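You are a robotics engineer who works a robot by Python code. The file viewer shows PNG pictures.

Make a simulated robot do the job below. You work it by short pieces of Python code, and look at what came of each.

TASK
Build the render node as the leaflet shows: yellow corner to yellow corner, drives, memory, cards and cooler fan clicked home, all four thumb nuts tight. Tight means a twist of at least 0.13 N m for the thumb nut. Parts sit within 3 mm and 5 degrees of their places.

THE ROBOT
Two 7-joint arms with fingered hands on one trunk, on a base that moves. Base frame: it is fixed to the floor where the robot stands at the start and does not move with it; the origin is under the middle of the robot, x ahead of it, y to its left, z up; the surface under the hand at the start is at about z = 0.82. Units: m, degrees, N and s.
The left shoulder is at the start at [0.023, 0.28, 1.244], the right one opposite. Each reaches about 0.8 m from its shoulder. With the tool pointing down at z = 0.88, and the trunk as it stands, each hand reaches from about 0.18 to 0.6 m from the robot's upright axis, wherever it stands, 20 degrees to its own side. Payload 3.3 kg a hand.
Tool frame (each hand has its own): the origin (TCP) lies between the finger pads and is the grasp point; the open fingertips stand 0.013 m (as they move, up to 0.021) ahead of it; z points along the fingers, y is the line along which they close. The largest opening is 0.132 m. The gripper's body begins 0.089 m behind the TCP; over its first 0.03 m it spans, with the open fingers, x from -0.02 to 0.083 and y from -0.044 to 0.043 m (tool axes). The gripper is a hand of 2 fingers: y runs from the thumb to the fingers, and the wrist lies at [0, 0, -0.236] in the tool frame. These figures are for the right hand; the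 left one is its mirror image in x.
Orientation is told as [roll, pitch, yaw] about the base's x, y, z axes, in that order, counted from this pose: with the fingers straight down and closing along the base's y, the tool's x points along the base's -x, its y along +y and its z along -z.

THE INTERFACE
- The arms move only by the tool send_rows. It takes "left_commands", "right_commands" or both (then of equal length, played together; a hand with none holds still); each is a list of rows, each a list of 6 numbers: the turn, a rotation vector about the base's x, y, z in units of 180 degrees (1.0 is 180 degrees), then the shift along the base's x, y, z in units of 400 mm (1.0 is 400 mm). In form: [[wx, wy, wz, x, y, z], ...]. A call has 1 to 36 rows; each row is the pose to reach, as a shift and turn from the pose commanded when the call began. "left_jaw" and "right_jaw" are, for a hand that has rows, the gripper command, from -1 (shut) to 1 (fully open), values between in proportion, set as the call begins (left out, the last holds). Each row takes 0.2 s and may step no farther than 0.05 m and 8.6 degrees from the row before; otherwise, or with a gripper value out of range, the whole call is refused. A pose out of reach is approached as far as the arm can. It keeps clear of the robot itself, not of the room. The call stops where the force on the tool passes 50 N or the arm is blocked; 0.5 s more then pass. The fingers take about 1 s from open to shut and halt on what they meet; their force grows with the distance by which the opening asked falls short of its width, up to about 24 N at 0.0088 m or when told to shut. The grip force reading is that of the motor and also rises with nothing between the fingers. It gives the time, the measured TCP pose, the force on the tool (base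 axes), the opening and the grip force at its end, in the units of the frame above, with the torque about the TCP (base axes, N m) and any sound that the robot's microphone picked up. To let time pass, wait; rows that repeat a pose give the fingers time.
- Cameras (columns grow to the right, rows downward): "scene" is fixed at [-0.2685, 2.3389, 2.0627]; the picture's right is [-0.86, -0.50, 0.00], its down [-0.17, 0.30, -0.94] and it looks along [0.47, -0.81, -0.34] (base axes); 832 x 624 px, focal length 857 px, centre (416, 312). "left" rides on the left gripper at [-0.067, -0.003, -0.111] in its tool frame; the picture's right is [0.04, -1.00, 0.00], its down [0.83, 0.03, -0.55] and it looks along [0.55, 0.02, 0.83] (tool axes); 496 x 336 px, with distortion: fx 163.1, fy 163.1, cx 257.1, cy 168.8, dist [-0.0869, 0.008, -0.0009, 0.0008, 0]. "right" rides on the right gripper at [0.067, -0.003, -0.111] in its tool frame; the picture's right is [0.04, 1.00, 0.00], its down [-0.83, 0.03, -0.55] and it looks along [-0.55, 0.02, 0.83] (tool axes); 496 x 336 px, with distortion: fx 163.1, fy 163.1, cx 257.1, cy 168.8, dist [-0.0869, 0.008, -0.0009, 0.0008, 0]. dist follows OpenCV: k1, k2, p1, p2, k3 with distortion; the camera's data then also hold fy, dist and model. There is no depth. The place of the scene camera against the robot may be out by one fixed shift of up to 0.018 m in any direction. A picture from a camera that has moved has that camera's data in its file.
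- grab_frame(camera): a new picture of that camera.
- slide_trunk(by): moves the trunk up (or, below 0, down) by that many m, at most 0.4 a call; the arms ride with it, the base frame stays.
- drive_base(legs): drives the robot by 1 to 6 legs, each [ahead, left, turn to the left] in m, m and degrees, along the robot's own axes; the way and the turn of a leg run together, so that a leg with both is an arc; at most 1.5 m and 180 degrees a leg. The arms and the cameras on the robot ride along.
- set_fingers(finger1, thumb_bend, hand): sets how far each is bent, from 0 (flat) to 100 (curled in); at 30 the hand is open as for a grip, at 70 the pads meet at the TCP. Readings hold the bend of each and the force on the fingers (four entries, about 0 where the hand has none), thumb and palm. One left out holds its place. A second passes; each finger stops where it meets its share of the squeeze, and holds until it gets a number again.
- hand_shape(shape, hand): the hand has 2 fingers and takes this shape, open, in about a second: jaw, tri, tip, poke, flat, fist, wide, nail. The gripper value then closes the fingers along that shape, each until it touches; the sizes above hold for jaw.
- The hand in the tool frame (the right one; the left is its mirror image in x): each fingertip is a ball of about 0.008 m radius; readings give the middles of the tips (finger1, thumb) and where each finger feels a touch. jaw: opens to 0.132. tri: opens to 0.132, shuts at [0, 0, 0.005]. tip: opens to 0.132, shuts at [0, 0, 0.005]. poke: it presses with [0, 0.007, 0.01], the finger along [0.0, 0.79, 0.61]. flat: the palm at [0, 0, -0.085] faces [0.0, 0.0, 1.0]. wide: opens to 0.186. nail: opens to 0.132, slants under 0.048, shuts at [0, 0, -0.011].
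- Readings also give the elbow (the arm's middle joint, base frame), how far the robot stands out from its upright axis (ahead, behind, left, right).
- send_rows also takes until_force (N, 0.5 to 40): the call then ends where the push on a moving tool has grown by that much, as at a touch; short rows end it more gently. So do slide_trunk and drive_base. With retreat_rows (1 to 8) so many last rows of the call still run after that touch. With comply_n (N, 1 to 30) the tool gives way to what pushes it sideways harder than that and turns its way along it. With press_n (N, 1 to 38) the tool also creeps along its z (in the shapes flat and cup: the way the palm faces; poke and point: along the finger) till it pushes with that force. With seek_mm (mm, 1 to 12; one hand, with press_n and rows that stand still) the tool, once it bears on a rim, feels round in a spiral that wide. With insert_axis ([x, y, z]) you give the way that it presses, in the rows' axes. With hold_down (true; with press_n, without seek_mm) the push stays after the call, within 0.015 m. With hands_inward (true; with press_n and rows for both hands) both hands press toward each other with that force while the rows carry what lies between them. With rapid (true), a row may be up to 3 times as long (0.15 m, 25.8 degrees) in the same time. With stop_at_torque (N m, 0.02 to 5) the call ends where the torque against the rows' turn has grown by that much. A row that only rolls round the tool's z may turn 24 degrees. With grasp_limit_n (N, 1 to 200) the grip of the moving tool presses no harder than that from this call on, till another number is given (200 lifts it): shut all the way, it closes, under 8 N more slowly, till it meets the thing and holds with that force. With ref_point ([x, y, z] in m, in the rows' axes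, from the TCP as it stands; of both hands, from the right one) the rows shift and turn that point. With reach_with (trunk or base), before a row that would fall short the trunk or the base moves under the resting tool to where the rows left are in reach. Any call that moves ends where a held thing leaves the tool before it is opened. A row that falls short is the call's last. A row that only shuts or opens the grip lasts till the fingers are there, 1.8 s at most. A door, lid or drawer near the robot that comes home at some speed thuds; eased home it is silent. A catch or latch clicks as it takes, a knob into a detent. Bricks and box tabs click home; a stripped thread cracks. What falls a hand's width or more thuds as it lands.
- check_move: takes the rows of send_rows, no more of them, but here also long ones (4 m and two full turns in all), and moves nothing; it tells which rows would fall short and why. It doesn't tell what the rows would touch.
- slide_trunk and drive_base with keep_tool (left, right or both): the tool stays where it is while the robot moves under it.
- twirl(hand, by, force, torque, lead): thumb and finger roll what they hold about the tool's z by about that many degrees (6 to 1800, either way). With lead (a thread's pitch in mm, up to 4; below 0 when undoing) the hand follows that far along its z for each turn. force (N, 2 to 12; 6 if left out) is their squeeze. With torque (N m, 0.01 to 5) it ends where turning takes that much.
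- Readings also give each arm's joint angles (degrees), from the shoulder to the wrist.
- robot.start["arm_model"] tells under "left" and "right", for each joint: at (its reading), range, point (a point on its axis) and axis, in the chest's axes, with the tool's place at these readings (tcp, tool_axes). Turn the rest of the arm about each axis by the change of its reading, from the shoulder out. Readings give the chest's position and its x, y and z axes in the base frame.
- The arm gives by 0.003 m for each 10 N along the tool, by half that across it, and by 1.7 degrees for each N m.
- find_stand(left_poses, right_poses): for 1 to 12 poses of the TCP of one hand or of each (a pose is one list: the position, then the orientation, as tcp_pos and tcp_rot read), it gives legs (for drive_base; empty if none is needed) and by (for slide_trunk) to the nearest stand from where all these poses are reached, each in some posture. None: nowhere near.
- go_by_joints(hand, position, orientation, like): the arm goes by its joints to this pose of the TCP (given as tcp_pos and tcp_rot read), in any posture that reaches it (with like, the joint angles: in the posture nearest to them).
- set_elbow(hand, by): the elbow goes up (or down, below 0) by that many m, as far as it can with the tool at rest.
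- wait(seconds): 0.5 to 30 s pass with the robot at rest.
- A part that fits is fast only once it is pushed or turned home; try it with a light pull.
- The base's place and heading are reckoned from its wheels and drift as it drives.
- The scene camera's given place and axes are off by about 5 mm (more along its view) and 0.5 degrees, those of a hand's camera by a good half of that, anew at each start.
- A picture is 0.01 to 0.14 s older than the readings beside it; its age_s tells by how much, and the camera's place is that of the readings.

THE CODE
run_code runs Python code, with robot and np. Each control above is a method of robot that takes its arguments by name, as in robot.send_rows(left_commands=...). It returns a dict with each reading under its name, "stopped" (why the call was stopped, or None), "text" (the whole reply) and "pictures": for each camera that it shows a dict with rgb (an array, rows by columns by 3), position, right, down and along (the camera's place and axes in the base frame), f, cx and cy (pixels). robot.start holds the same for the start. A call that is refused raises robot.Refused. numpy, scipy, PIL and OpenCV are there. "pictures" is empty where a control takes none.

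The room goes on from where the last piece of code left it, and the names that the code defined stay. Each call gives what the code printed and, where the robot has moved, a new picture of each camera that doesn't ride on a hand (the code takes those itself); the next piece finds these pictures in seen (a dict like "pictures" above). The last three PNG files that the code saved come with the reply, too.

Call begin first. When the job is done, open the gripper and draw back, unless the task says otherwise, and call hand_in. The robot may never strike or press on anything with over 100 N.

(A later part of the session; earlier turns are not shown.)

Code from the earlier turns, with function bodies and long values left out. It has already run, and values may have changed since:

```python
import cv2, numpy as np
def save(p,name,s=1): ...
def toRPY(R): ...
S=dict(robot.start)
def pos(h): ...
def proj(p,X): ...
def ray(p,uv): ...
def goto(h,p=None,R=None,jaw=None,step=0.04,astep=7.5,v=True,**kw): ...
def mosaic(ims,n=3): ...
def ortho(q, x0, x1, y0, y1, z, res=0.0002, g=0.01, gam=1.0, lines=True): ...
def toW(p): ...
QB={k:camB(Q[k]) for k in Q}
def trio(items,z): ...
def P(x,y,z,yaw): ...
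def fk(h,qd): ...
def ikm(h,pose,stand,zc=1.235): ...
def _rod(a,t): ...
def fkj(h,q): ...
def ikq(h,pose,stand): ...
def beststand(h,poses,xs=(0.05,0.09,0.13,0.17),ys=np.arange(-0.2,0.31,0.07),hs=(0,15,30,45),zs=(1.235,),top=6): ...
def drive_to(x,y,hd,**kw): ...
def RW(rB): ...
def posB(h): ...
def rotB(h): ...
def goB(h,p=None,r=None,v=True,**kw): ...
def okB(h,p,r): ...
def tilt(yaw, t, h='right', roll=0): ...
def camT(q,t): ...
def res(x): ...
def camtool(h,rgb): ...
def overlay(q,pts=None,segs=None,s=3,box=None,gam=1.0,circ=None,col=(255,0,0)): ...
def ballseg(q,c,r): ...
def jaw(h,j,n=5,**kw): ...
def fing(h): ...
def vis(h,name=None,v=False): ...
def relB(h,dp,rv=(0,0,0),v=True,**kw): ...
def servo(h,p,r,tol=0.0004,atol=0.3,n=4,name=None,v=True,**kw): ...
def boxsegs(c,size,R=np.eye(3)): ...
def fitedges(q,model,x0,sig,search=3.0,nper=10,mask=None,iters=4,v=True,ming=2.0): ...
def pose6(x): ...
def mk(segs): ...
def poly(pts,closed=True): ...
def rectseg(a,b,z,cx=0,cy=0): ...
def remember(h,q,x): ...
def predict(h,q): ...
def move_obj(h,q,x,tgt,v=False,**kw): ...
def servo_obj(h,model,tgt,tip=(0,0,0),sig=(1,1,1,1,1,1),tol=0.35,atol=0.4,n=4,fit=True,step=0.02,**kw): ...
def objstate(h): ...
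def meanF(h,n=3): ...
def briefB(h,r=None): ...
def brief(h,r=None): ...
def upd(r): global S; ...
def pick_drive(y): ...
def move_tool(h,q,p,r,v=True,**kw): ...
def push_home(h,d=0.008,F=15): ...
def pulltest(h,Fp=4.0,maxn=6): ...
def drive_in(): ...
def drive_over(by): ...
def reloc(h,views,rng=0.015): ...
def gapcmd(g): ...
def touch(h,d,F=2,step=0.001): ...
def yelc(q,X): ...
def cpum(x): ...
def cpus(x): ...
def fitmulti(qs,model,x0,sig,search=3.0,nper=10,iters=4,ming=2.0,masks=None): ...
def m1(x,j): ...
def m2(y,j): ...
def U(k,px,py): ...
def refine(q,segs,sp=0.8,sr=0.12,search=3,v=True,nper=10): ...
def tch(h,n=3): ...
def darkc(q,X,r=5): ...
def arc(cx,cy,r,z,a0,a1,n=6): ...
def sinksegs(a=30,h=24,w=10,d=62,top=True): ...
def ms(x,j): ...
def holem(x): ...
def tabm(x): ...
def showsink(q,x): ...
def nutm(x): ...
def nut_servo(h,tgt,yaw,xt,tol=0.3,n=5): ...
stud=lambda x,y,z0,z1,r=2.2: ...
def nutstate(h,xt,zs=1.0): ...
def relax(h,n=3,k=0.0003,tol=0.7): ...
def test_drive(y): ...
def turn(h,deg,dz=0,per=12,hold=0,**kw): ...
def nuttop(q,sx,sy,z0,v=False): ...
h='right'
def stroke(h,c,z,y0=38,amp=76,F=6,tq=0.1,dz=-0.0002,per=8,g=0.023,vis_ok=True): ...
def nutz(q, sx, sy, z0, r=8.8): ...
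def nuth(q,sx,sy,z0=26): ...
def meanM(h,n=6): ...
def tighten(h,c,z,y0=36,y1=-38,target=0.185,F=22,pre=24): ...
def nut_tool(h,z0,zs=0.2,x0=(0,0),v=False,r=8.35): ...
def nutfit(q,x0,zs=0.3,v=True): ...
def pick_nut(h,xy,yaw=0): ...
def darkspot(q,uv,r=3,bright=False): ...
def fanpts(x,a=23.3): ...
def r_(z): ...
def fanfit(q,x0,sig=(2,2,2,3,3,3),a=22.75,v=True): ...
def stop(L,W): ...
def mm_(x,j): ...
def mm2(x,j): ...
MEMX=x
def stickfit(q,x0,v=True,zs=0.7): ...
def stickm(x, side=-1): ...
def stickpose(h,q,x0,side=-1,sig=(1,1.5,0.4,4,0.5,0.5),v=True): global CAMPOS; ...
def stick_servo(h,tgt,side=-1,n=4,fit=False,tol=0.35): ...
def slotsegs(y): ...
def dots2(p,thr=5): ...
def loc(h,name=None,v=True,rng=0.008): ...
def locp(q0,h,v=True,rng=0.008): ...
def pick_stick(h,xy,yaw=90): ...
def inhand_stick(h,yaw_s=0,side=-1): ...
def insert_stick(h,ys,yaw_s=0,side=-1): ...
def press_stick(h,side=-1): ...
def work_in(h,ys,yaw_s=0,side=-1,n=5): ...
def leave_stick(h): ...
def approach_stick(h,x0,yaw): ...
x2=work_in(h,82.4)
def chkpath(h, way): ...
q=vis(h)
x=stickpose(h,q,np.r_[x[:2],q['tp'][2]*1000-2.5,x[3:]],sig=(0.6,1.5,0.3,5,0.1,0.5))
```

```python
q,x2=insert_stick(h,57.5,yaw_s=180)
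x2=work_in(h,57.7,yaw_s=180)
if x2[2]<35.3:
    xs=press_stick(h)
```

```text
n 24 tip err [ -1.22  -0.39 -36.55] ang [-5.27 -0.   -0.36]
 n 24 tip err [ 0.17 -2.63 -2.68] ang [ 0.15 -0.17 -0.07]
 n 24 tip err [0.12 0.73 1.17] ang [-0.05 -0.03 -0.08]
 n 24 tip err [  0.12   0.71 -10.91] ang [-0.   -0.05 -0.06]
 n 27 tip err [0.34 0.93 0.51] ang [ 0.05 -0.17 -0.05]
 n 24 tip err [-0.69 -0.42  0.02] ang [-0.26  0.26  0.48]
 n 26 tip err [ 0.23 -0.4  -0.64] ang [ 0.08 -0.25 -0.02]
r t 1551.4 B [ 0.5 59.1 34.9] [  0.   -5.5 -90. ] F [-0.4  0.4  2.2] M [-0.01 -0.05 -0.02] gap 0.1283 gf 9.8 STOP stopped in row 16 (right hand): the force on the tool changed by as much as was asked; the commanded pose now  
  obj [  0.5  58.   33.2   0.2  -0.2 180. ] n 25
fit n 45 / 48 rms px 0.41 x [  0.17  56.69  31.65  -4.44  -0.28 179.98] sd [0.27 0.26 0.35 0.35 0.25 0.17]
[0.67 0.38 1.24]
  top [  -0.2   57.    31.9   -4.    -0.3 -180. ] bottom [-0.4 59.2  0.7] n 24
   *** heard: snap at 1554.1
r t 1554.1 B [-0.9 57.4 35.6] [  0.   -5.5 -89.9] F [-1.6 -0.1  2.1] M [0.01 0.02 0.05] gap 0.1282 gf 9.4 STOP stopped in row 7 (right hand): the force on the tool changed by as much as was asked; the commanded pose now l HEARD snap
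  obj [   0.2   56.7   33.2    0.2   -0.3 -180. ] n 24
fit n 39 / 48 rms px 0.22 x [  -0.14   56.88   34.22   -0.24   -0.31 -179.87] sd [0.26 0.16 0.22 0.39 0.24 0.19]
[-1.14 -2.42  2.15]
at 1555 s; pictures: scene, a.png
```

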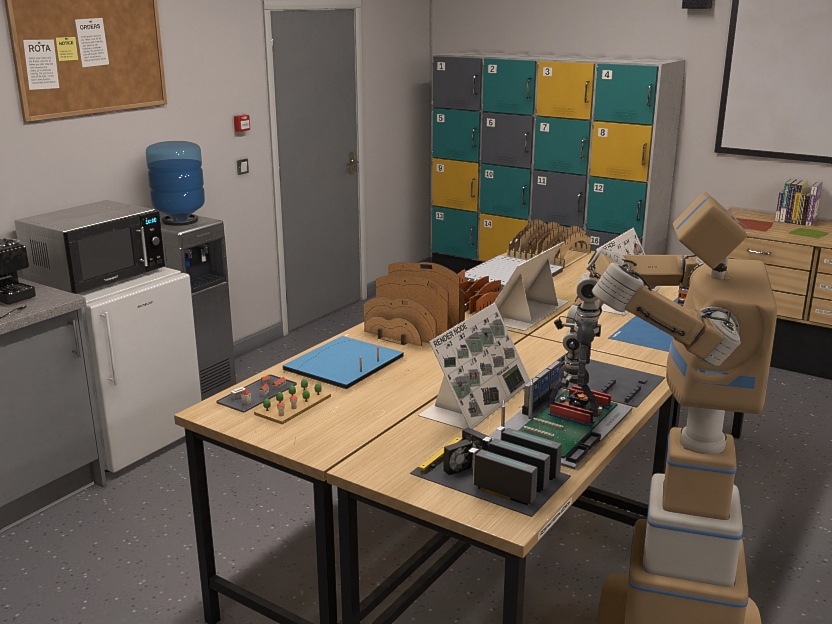

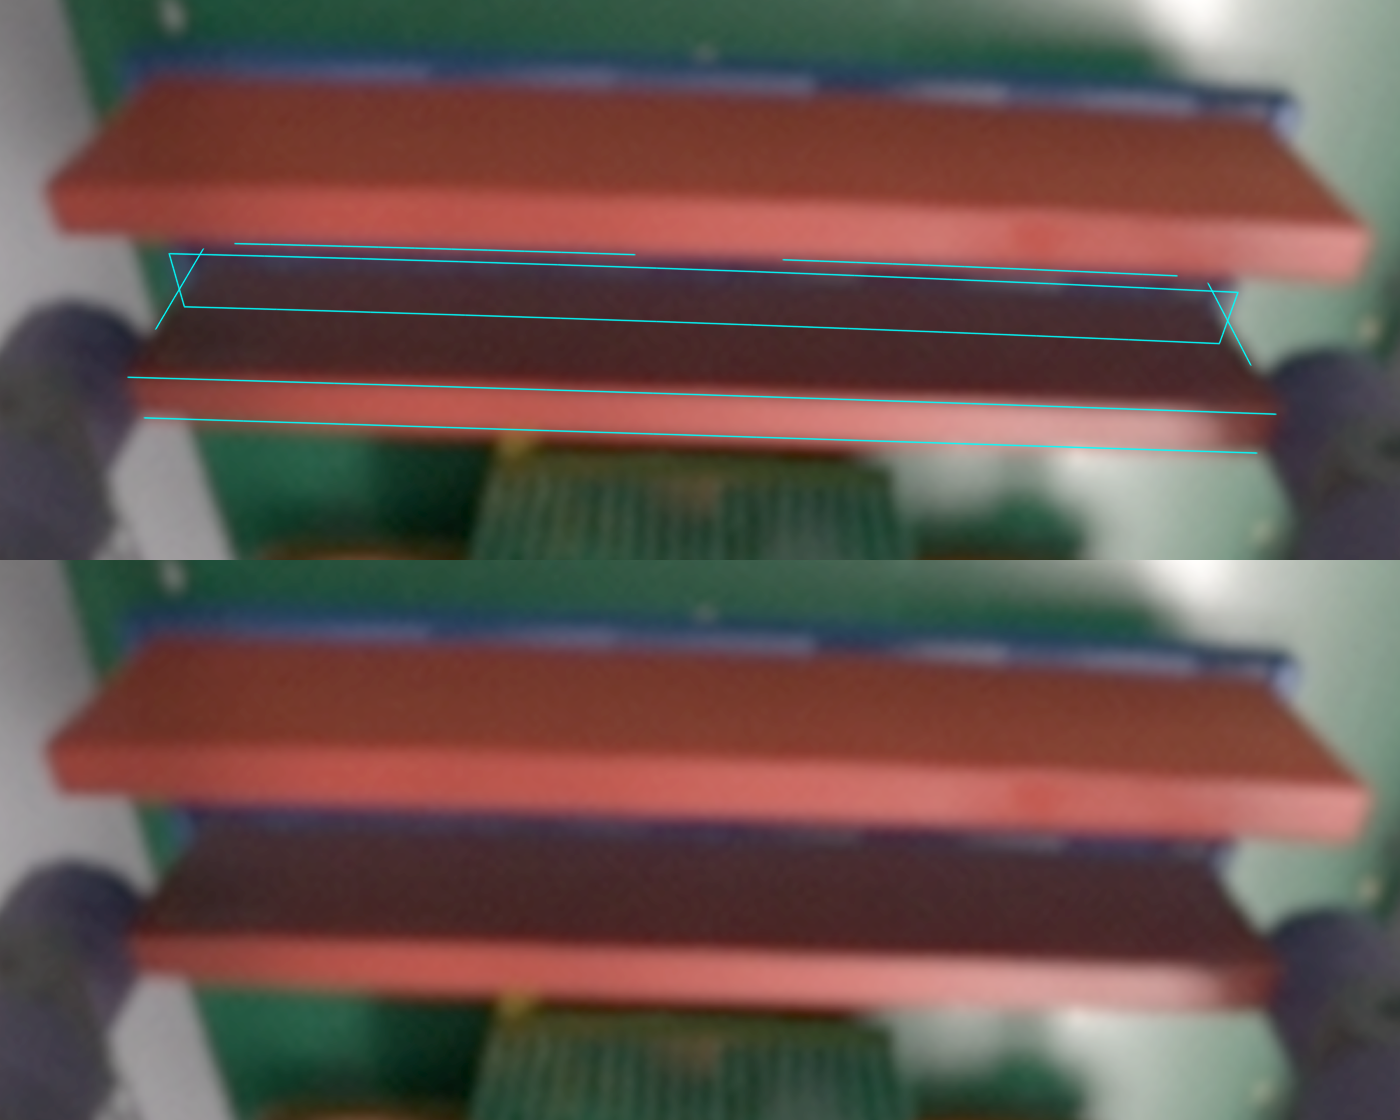

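```python
leave_stick(h)
relB(h,[0,0,0.03],step=0.02)
goB(h,np.array([-10,0,140])/1000,[0,0,180],step=0.02)
goB(h,np.array([-10,-30,140])/1000,[0,0,90],step=0.02)
upd(robot.hand_shape(shape='jaw',hand='right'))
goB(h,np.array([0,0,110])/1000,[0,0,0],step=0.02)
q=vis(h,'aftermem'); save(q,'a.png',2)
goB(h,np.array([-40,-60,160])/1000,[0,0,0],step=0.03)
goto(h,[0.46,-0.26,1.10],[0,0,10])
ql=vis('left','L0'); save(ql,'b.png',2); print(ql['n'])
```

```text
r t 1557.0 B [-0.1 58.1 34.2] [  0.   -5.5 -89.9] F [-0.4 -0.7 -0.1] M [-0.01 -0.03  0.01] gap 0.148 gf 0.1  
r t 1558.6 B [ 0.2 59.5 64.8] [  0.   -5.2 -90.1] F [ 1.1 -0.  -0.9] M [ 0.02  0.02 -0.02] gap 0.148 gf 0.1  
r t 1559.5 B [  0.6  61.8 103.2] [  0.1  -5.2 -90. ] F [ 0.2 -0.8 -0.2] M [-0.03  0.01 -0.02] gap 0.148 gf 0.1  
r t 1560.4 B [ -1.   60.6 133. ] [  0.1  -5.2 -90.1] F [-0.2 -0.1 -1.3] M [-0.01  0.01  0.03] gap 0.148 gf 0.1  
r t 1563.3 B [ -8.5  -1.5 141.7] [   0.1    0.  -179.8] F [ 0.2 -1.  -0.6] M [-0.02 -0.01  0.01] gap 0.148 gf 0.1  
r t 1567.0 B [ -9.3 -31.4 140.1] [ 0.3 -0.3 90.1] F [ 0.4  0.6 -0.3] M [-0.02  0.01 -0.02] gap 0.148 gf 0.0  
r t 1571.1 B [ -2.    2.8 109.4] [-0.3  0.4  0.1] F [-0.2  0.4  0.4] M [ 0.01  0.   -0.02] gap 0.1311 gf 0.1  
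r t 1572.4 B [-38.9 -60.7 158.6] [ 0.2 -0.2  0.1] F [-0.4  0.1 -0.3] M [-0.02 -0.   -0.01] gap 0.1311 gf 0.1  
16
at 1574 s; pictures: scene, a.png, b.png
```

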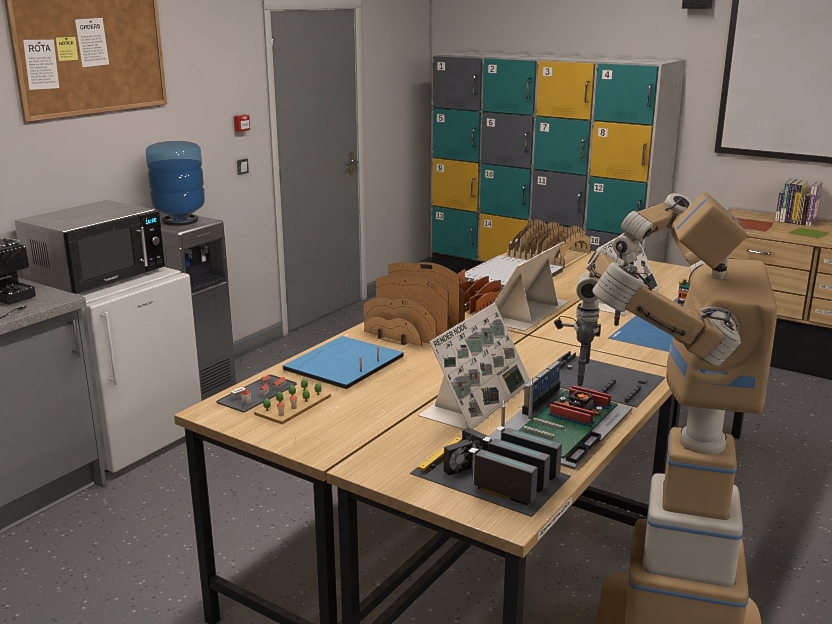

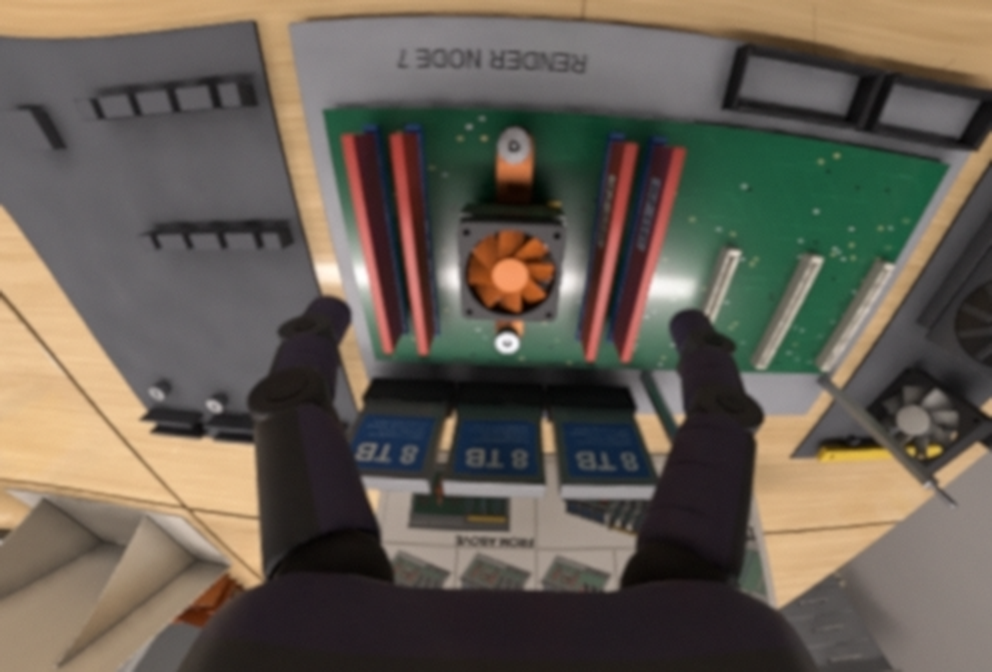

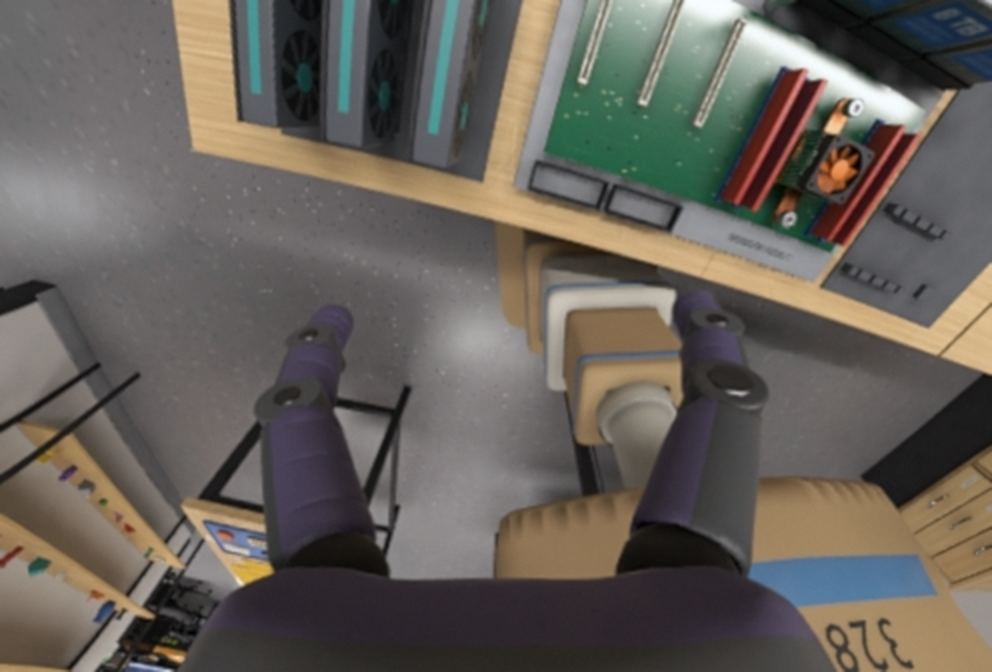

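```python
poses=[P(0.02,0.40,0.10,0),P(0.02,0.55,0.10,0),P(0.02,0.155,0.11,0),P(0.02,0.155,0.25,0),P(0.115,0.2,0.14,0),P(0.20,0.48,0.0,0),P(0.15,0.52,0.06,0),P(-0.1,0.16,0.06,90)]
beststand('left',poses,xs=(0.07,0.11,0.15),ys=np.arange(0.0,0.31,0.06),hs=(-30,-15,0),zs=(1.27,),top=8)
```

```text
8.9 (0.15, 0.12, -15, 1.27) [18, 9, 17, 18, 22, 15, 20, 12]
5.8 (0.11, 0.24, -30, 1.27) [19, 6, 15, 14, 19, 25, 19, 11]
5.6 (0.07, 0.24, -30, 1.27) [19, 9, 14, 12, 11, 6, 19, 14]
4.5 (0.15, 0.06, -15, 1.27) [15, 5, 25, 26, 22, 10, 17, 15]
3.7 (0.15, 0.18, -15, 1.27) [21, 13, 6, 7, 9, 15, 21, 4]
2.9 (0.15, 0.24, -30, 1.27) [11, 3, 14, 14, 21, 25, 18, 7]
1.5 (0.07, 0.18, -30, 1.27) [16, 1, 23, 21, 18, 8, 19, 23]
-1.3 (0.15, 0.0, -15, 1.27) [10, 2, 24, 24, 20, -1, 8, 5]
at 1574 s; pictures: none, as the robot has not moved
```

```python
drive_to(0.14,0.12,-15)
h='left'
print(posB('left'),posB('right'))
goB(h,np.array([0,200,230])/1000,[0,0,0],step=0.03)
reloc(h,[(np.array([-20,180,200])/1000,[0,0,0]),(np.array([-40,220,170])/1000,[0,0,20]),(np.array([-40,140,170])/1000,[0,0,-20])],rng=0.02)
goB(h,np.array([0,220,170])/1000,[0,0,0],step=0.03)
q=vis(h,'L1',v=True); save(q,'a.png',2); print(q['tp'],posB(h))
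```

```text
drive None [0.1411, 0.1182, -14.7] [0.1423, 0.1134, 1.2889]
[-0.0013  0.2477  0.2914] [-0.1654 -0.2772  0.2626]
l t 1577.7 B [  2.9 198.6 225.9] [0.1 0.1 0.2] F [-0.4  0.4 -0.7] M [-0.03 -0.03  0.03] gap 0.132 gf 0.1  
pnp n 20 / 25 rms 0.105 dC mm [ 0.72  2.94 -2.28] drot [-0.22  0.13 -0.22]
pnp n 16 / 18 rms 0.06 dC mm [ 2.03  2.93 -1.08] drot [-0.24  0.17 -0.2 ]
pnp n 18 / 19 rms 0.095 dC mm [ 1.07  2.98 -1.06] drot [-0.08  0.17 -0.27]
T change [-1.6 -2.6  1.1] -0.28
l t 1582.3 B [ -1.8 223.4 171.6] [0.1 0.2 0.1] F [-0.6  0.5 -0.2] M [-0.01 -0.02 -0.02] gap 0.132 gf 0.0  
pnp n 44 / 80 rms 0.148 dC mm [-0.3  -0.47  0.86] drot [-0.06  0.06  0.03]
[-0.0026  0.2232  0.1706] [-0.0018  0.2234  0.1716]
at 1582 s; pictures: scene, a.png
```

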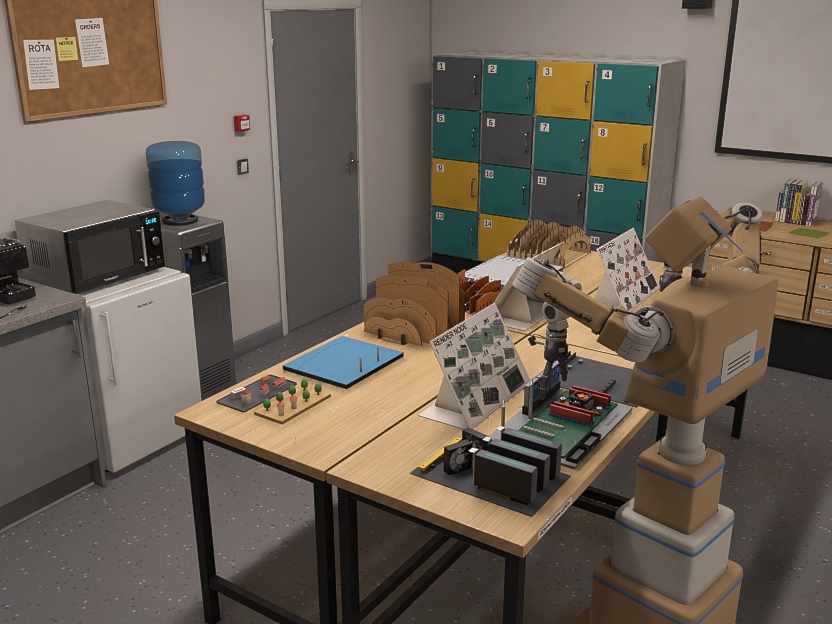

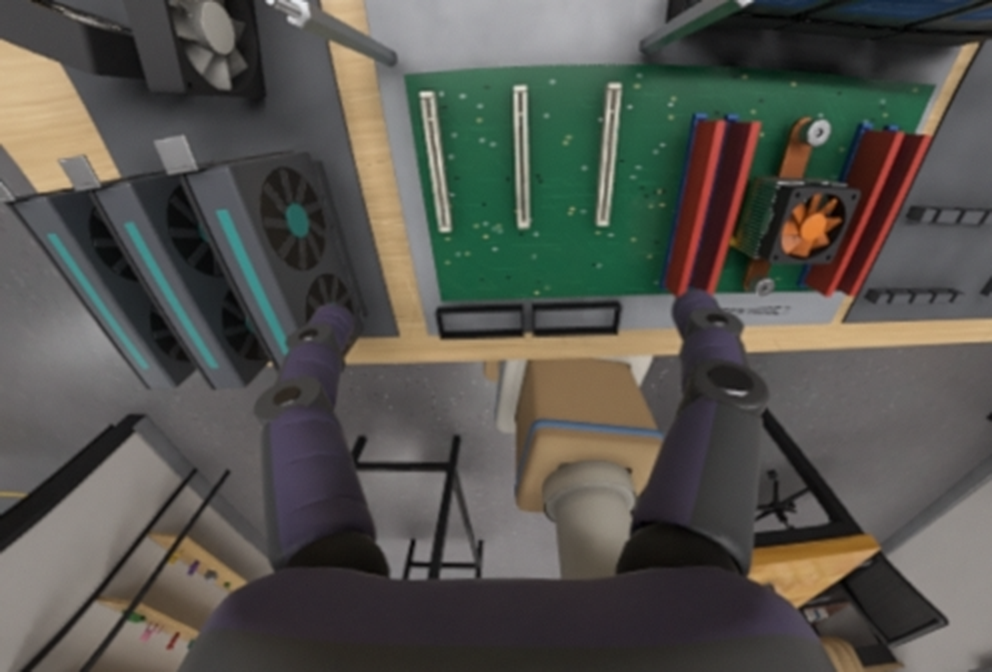

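```python
V=[('L2',[-20,220,80],[0,0,0]),('L3',[-20,160,90],[0,0,0]),('L4',[0,260,175],[0,0,0]),('L5',[20,400,175],[0,0,0]),('L6',[90,420,175],[0,0,0]),('L7',[90,520,175],[0,0,0])]
for k,p,r in V:
    if k=='L4': goB(h,np.array([-20,160,175])/1000,r,step=0.03,v=False)
    goB(h,np.array(p)/1000,r,step=0.03,v=False,until_force=None) if False else goB(h,np.array(p)/1000,r,step=0.03,v=False)
    q=vis(h,k); print(k,q['n'],np.round(q['tp']*1000,1),np.round(posB(h)*1000,1),S['stopped'])
save(np.hstack([QB['L2']['rgb'],QB['L4']['rgb']]),'a.png',2)
save(QB['L5'],'b.png',2.5)
save(np.hstack([QB['L6']['rgb'],QB['L7']['rgb']]),'c.png',2)
```

```text
L2 45 [-17.8 217.5  78. ] [-17.4 217.   78.1] None
L3 52 [-20.5 158.7  90.4] [-19.6 157.9  89.9] None
L4 44 [ -1.  261.7 172.6] [  1.1 260.2 173.6] None
L5 26 [ 17.4 398.7 175.4] [ 19.2 397.5 175.6] None
L6 14 [ 88.2 421.5 174.1] [ 89.4 420.6 174.3] None
L7 -2 [ 89.4 520.  177.9] [ 89.2 518.5 177.7] None
at 1592 s; pictures: scene, a.png, b.png, c.png
```

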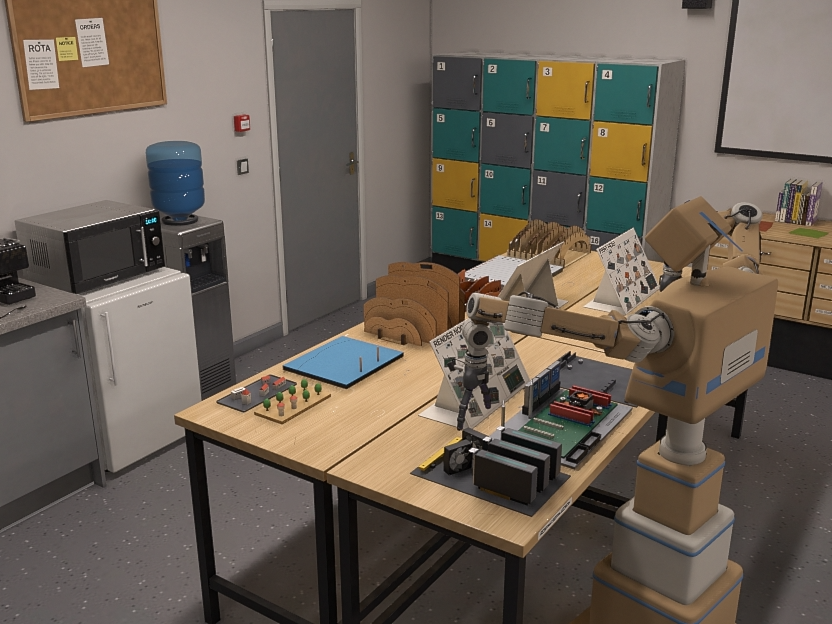

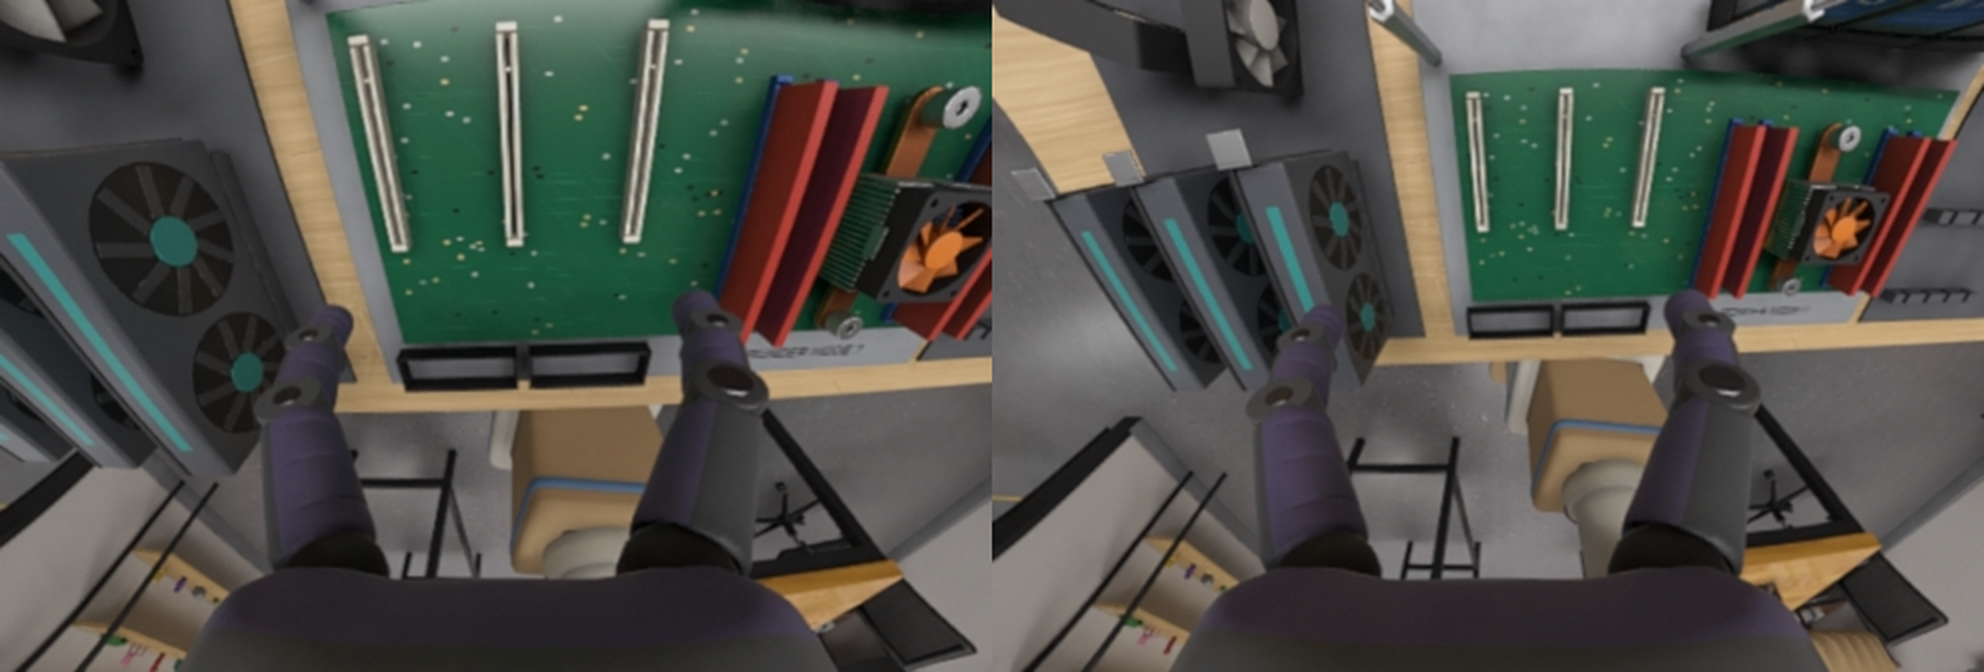

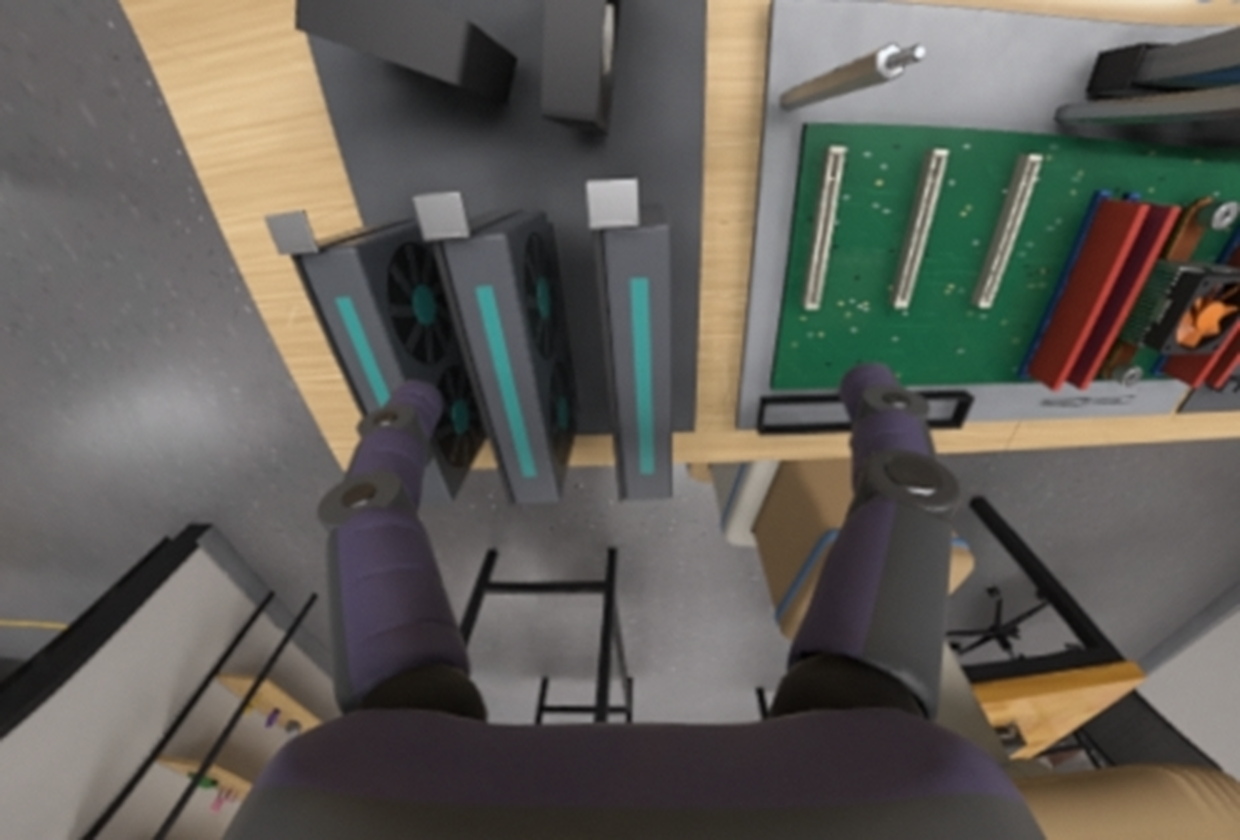

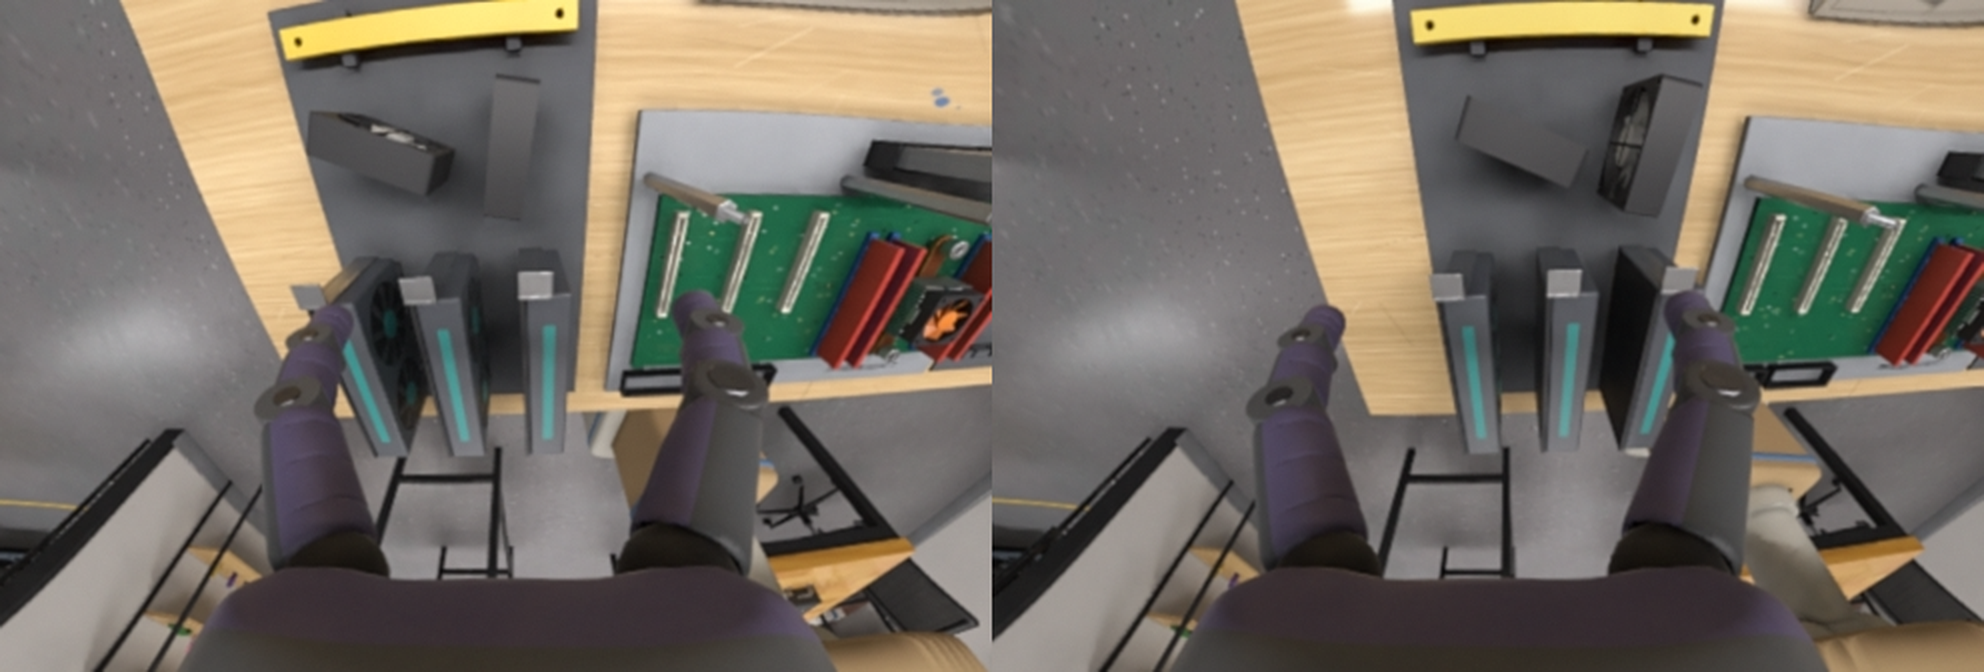

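```python
def T3(*obs):
    o=[(QB[k],(np.array(uv,float)+0.5)/s-0.5) for k,uv,s in obs]
    A=np.zeros((3,3));b=np.zeros(3)
    for q_,uv in o:
        d=ray(q_,uv).reshape(3); d=d/np.linalg.norm(d); Mx=np.eye(3)-np.outer(d,d); A+=Mx; b+=Mx@q_['position']
    X=np.linalg.solve(A,b); e=[np.linalg.norm(proj(q_,X)[0]-uv) for q_,uv in o]
    return np.round(X*1000,1),np.round(e,1)
print('tab1 c',T3(('L5',(613,203),2.5),('L6',(536,285),2),('L4',(1229-992,149),2)))
print('stripe1 far',T3(('L5',(639,278),2.5),('L6',(549,326),2),('L4',(1273-992,208),2)))
print('stripe1 near',T3(('L5',(647,474),2.5),('L6',(547,439),2),('L2',(186,450),2)))
print('stripe2 far',T3(('L5',(485,286),2.5),('L6',(444,330),2),('L4',(1171-992,220),2),('L7',(1573-992,324),2)))
print('stripe3 far',T3(('L5',(344,297),2.5),('L4',(1087-992,232),2),('L7',(1468-992,327),2)))
print('shroud1 near R',T3(('L5',(672,498),2.5),('L6',(564,453),2),('L2',(232,475),2)))
print('post2 top',T3(('L5',(919,51),2.5),('L6',(750,220),2),('L7',(1900-992,222),2)))
print('post2 shoulder',T3(('L5',(890,62),2.5),('L6',(727,210),2),('L7',(1873-992,216),2),('L4',(1381-992,8),2)))
print('post2 base',T3(('L5',(790,100),2.5),('L6',(652,181),2),('L7',(1752-992,183),2),('L4',(1434-992,57),2)))
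print('bar hole1',T3(('L6',(560,13),2),('L7',(1695-992,20),2)))
print('bar hole2',T3(('L6',(298,42),2),('L7',(1430-992,25),2)))
ims=[ortho(QB[k],-0.02,0.11,0.14,0.31,0.010,res=0.0002,g=0.01,gam=0.9,lines=False) for k in ['L2','L3']]
save(np.hstack(ims),'a.png')
```

```text
tab1 c (array([ 67.3, 407.2,  94.9]), array([0.2, 0.2, 0.2]))
stripe1 far (array([ 33.3, 397.9,  88.8]), array([0.5, 0.5, 0.3]))
stripe1 near (array([-85.4, 398.4,  91.1]), array([0.2, 0.2, 0.4]))
stripe2 far (array([ 33.2, 472.7,  88.8]), array([0.6, 0.4, 0.3, 0.4]))
stripe3 far (array([ 33.2, 548.2,  88.4]), array([0.3, 0.2, 0.4]))
shroud1 near R (array([-107.5,  382.3,   90.4]), array([0.1, 0.1, 0.3]))
post2 top (array([114.1, 305.6, 128.8]), array([1.8, 1.4, 1.2]))
post2 shoulder (array([113.4, 306.2, 111.1]), array([1. , 0.5, 1.5, 1.5]))
post2 base (array([113. , 306.4,  -3.6]), array([0.4, 0.5, 0.2, 0.1]))
bar hole1 (array([222.7, 383.8,   2.3]), array([0.2, 0.2]))
bar hole2 (array([222. , 565.5,   4.6]), array([0.2, 0.2]))
at 1592 s; pictures: a.png
```

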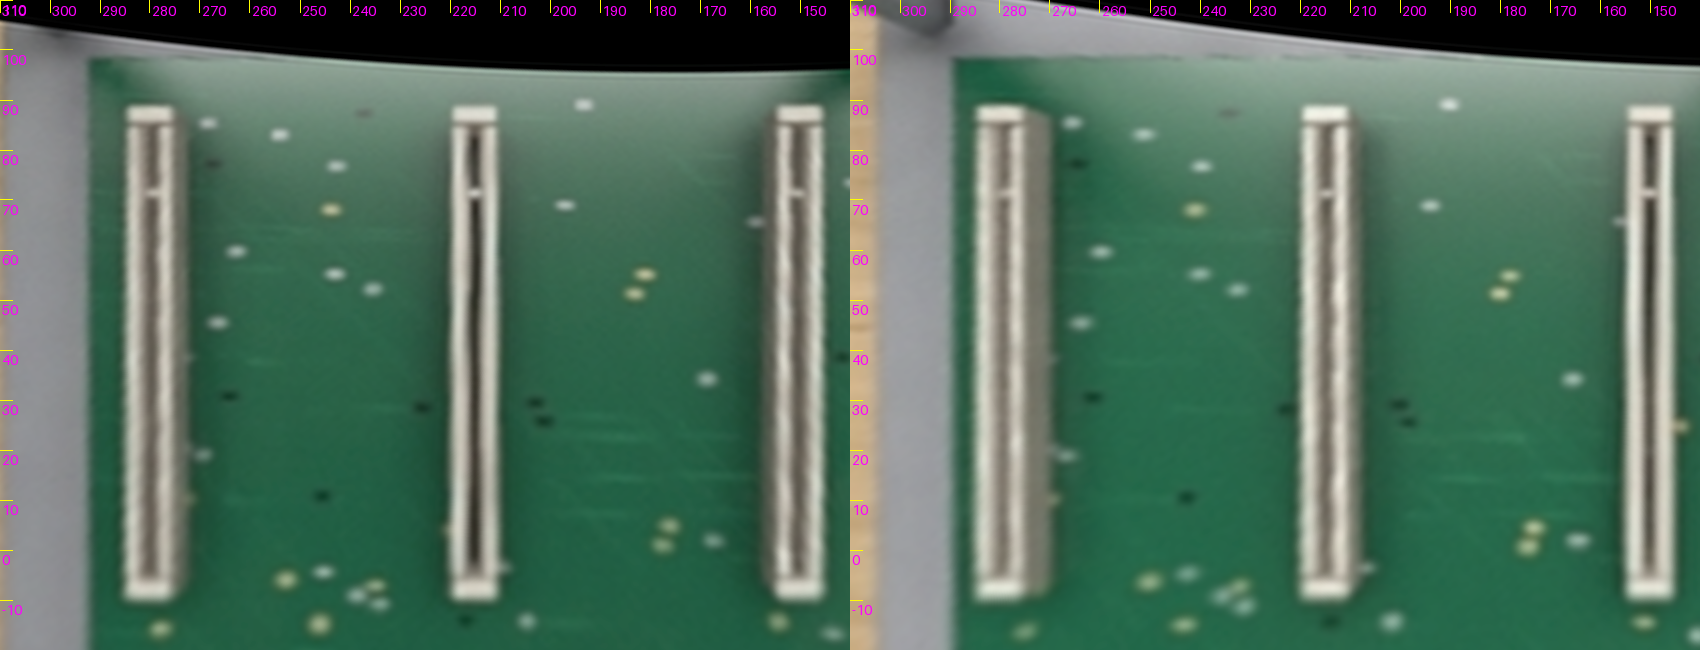

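```python
V=[('L8',[-25,560,170],[0,0,60]),('L9',[-30,420,170],[0,0,150]),('L10',[-25,300,170],[0,0,60]),('L11',[-25,330,170],[0,0,-60]),('L12',[-25,398,140],[0,0,0])]
for k,p,r in V:
    if not okB(h,np.array(p)/1000,r): continue
    goB(h,np.array(p)/1000,r,step=0.03,v=False)
    q=vis(h,k); print(k,q['n'],np.round(q['tp']*1000,1),np.round(posB(h)*1000,1),S['stopped'])
save(mosaic([QB[k]['rgb'] for k in ['L8','L9','L10','L11'] if k in QB],2),'a.png',2)
ims=[ortho(QB[k],-0.115,0.085,0.372,0.428,0.0895,res=0.00018,g=0.01,gam=0.7,lines=False) for k in ['L5','L6','L7','L12'] if k in QB]
save(np.hstack(ims),'b.png')
```

```text
[0.5079 0.5177 1.0107] [[-0.5573 -0.8303  0.    ]
 [-0.8303  0.5573  0.    ]
 [ 0.      0.     -1.    ]] left hand would fall short: row 3 (row 3: joint 3, 5 at its end (1 is at the shoulder); short by 0.01 m and 5.0 degrees; another posture of the arm reaches the last pose; with reach_with the robot looks for a place from which the rows are in reach)
left fingertips at the last pose, as now bent (base
L9 -2 [-30.  422.  168.3] [-28.6 422.3 167.8] None
L10 19 [-26.2 300.5 170. ] [-26.1 300.  169.4] None
L11 -5 [-26.  330.6 169.1] [-24.4 330.1 170.8] None
L12 31 [-26.1 401.2 139.2] [-24.5 399.9 138.8] None
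at 1606 s; pictures: scene, a.png, b.png
```

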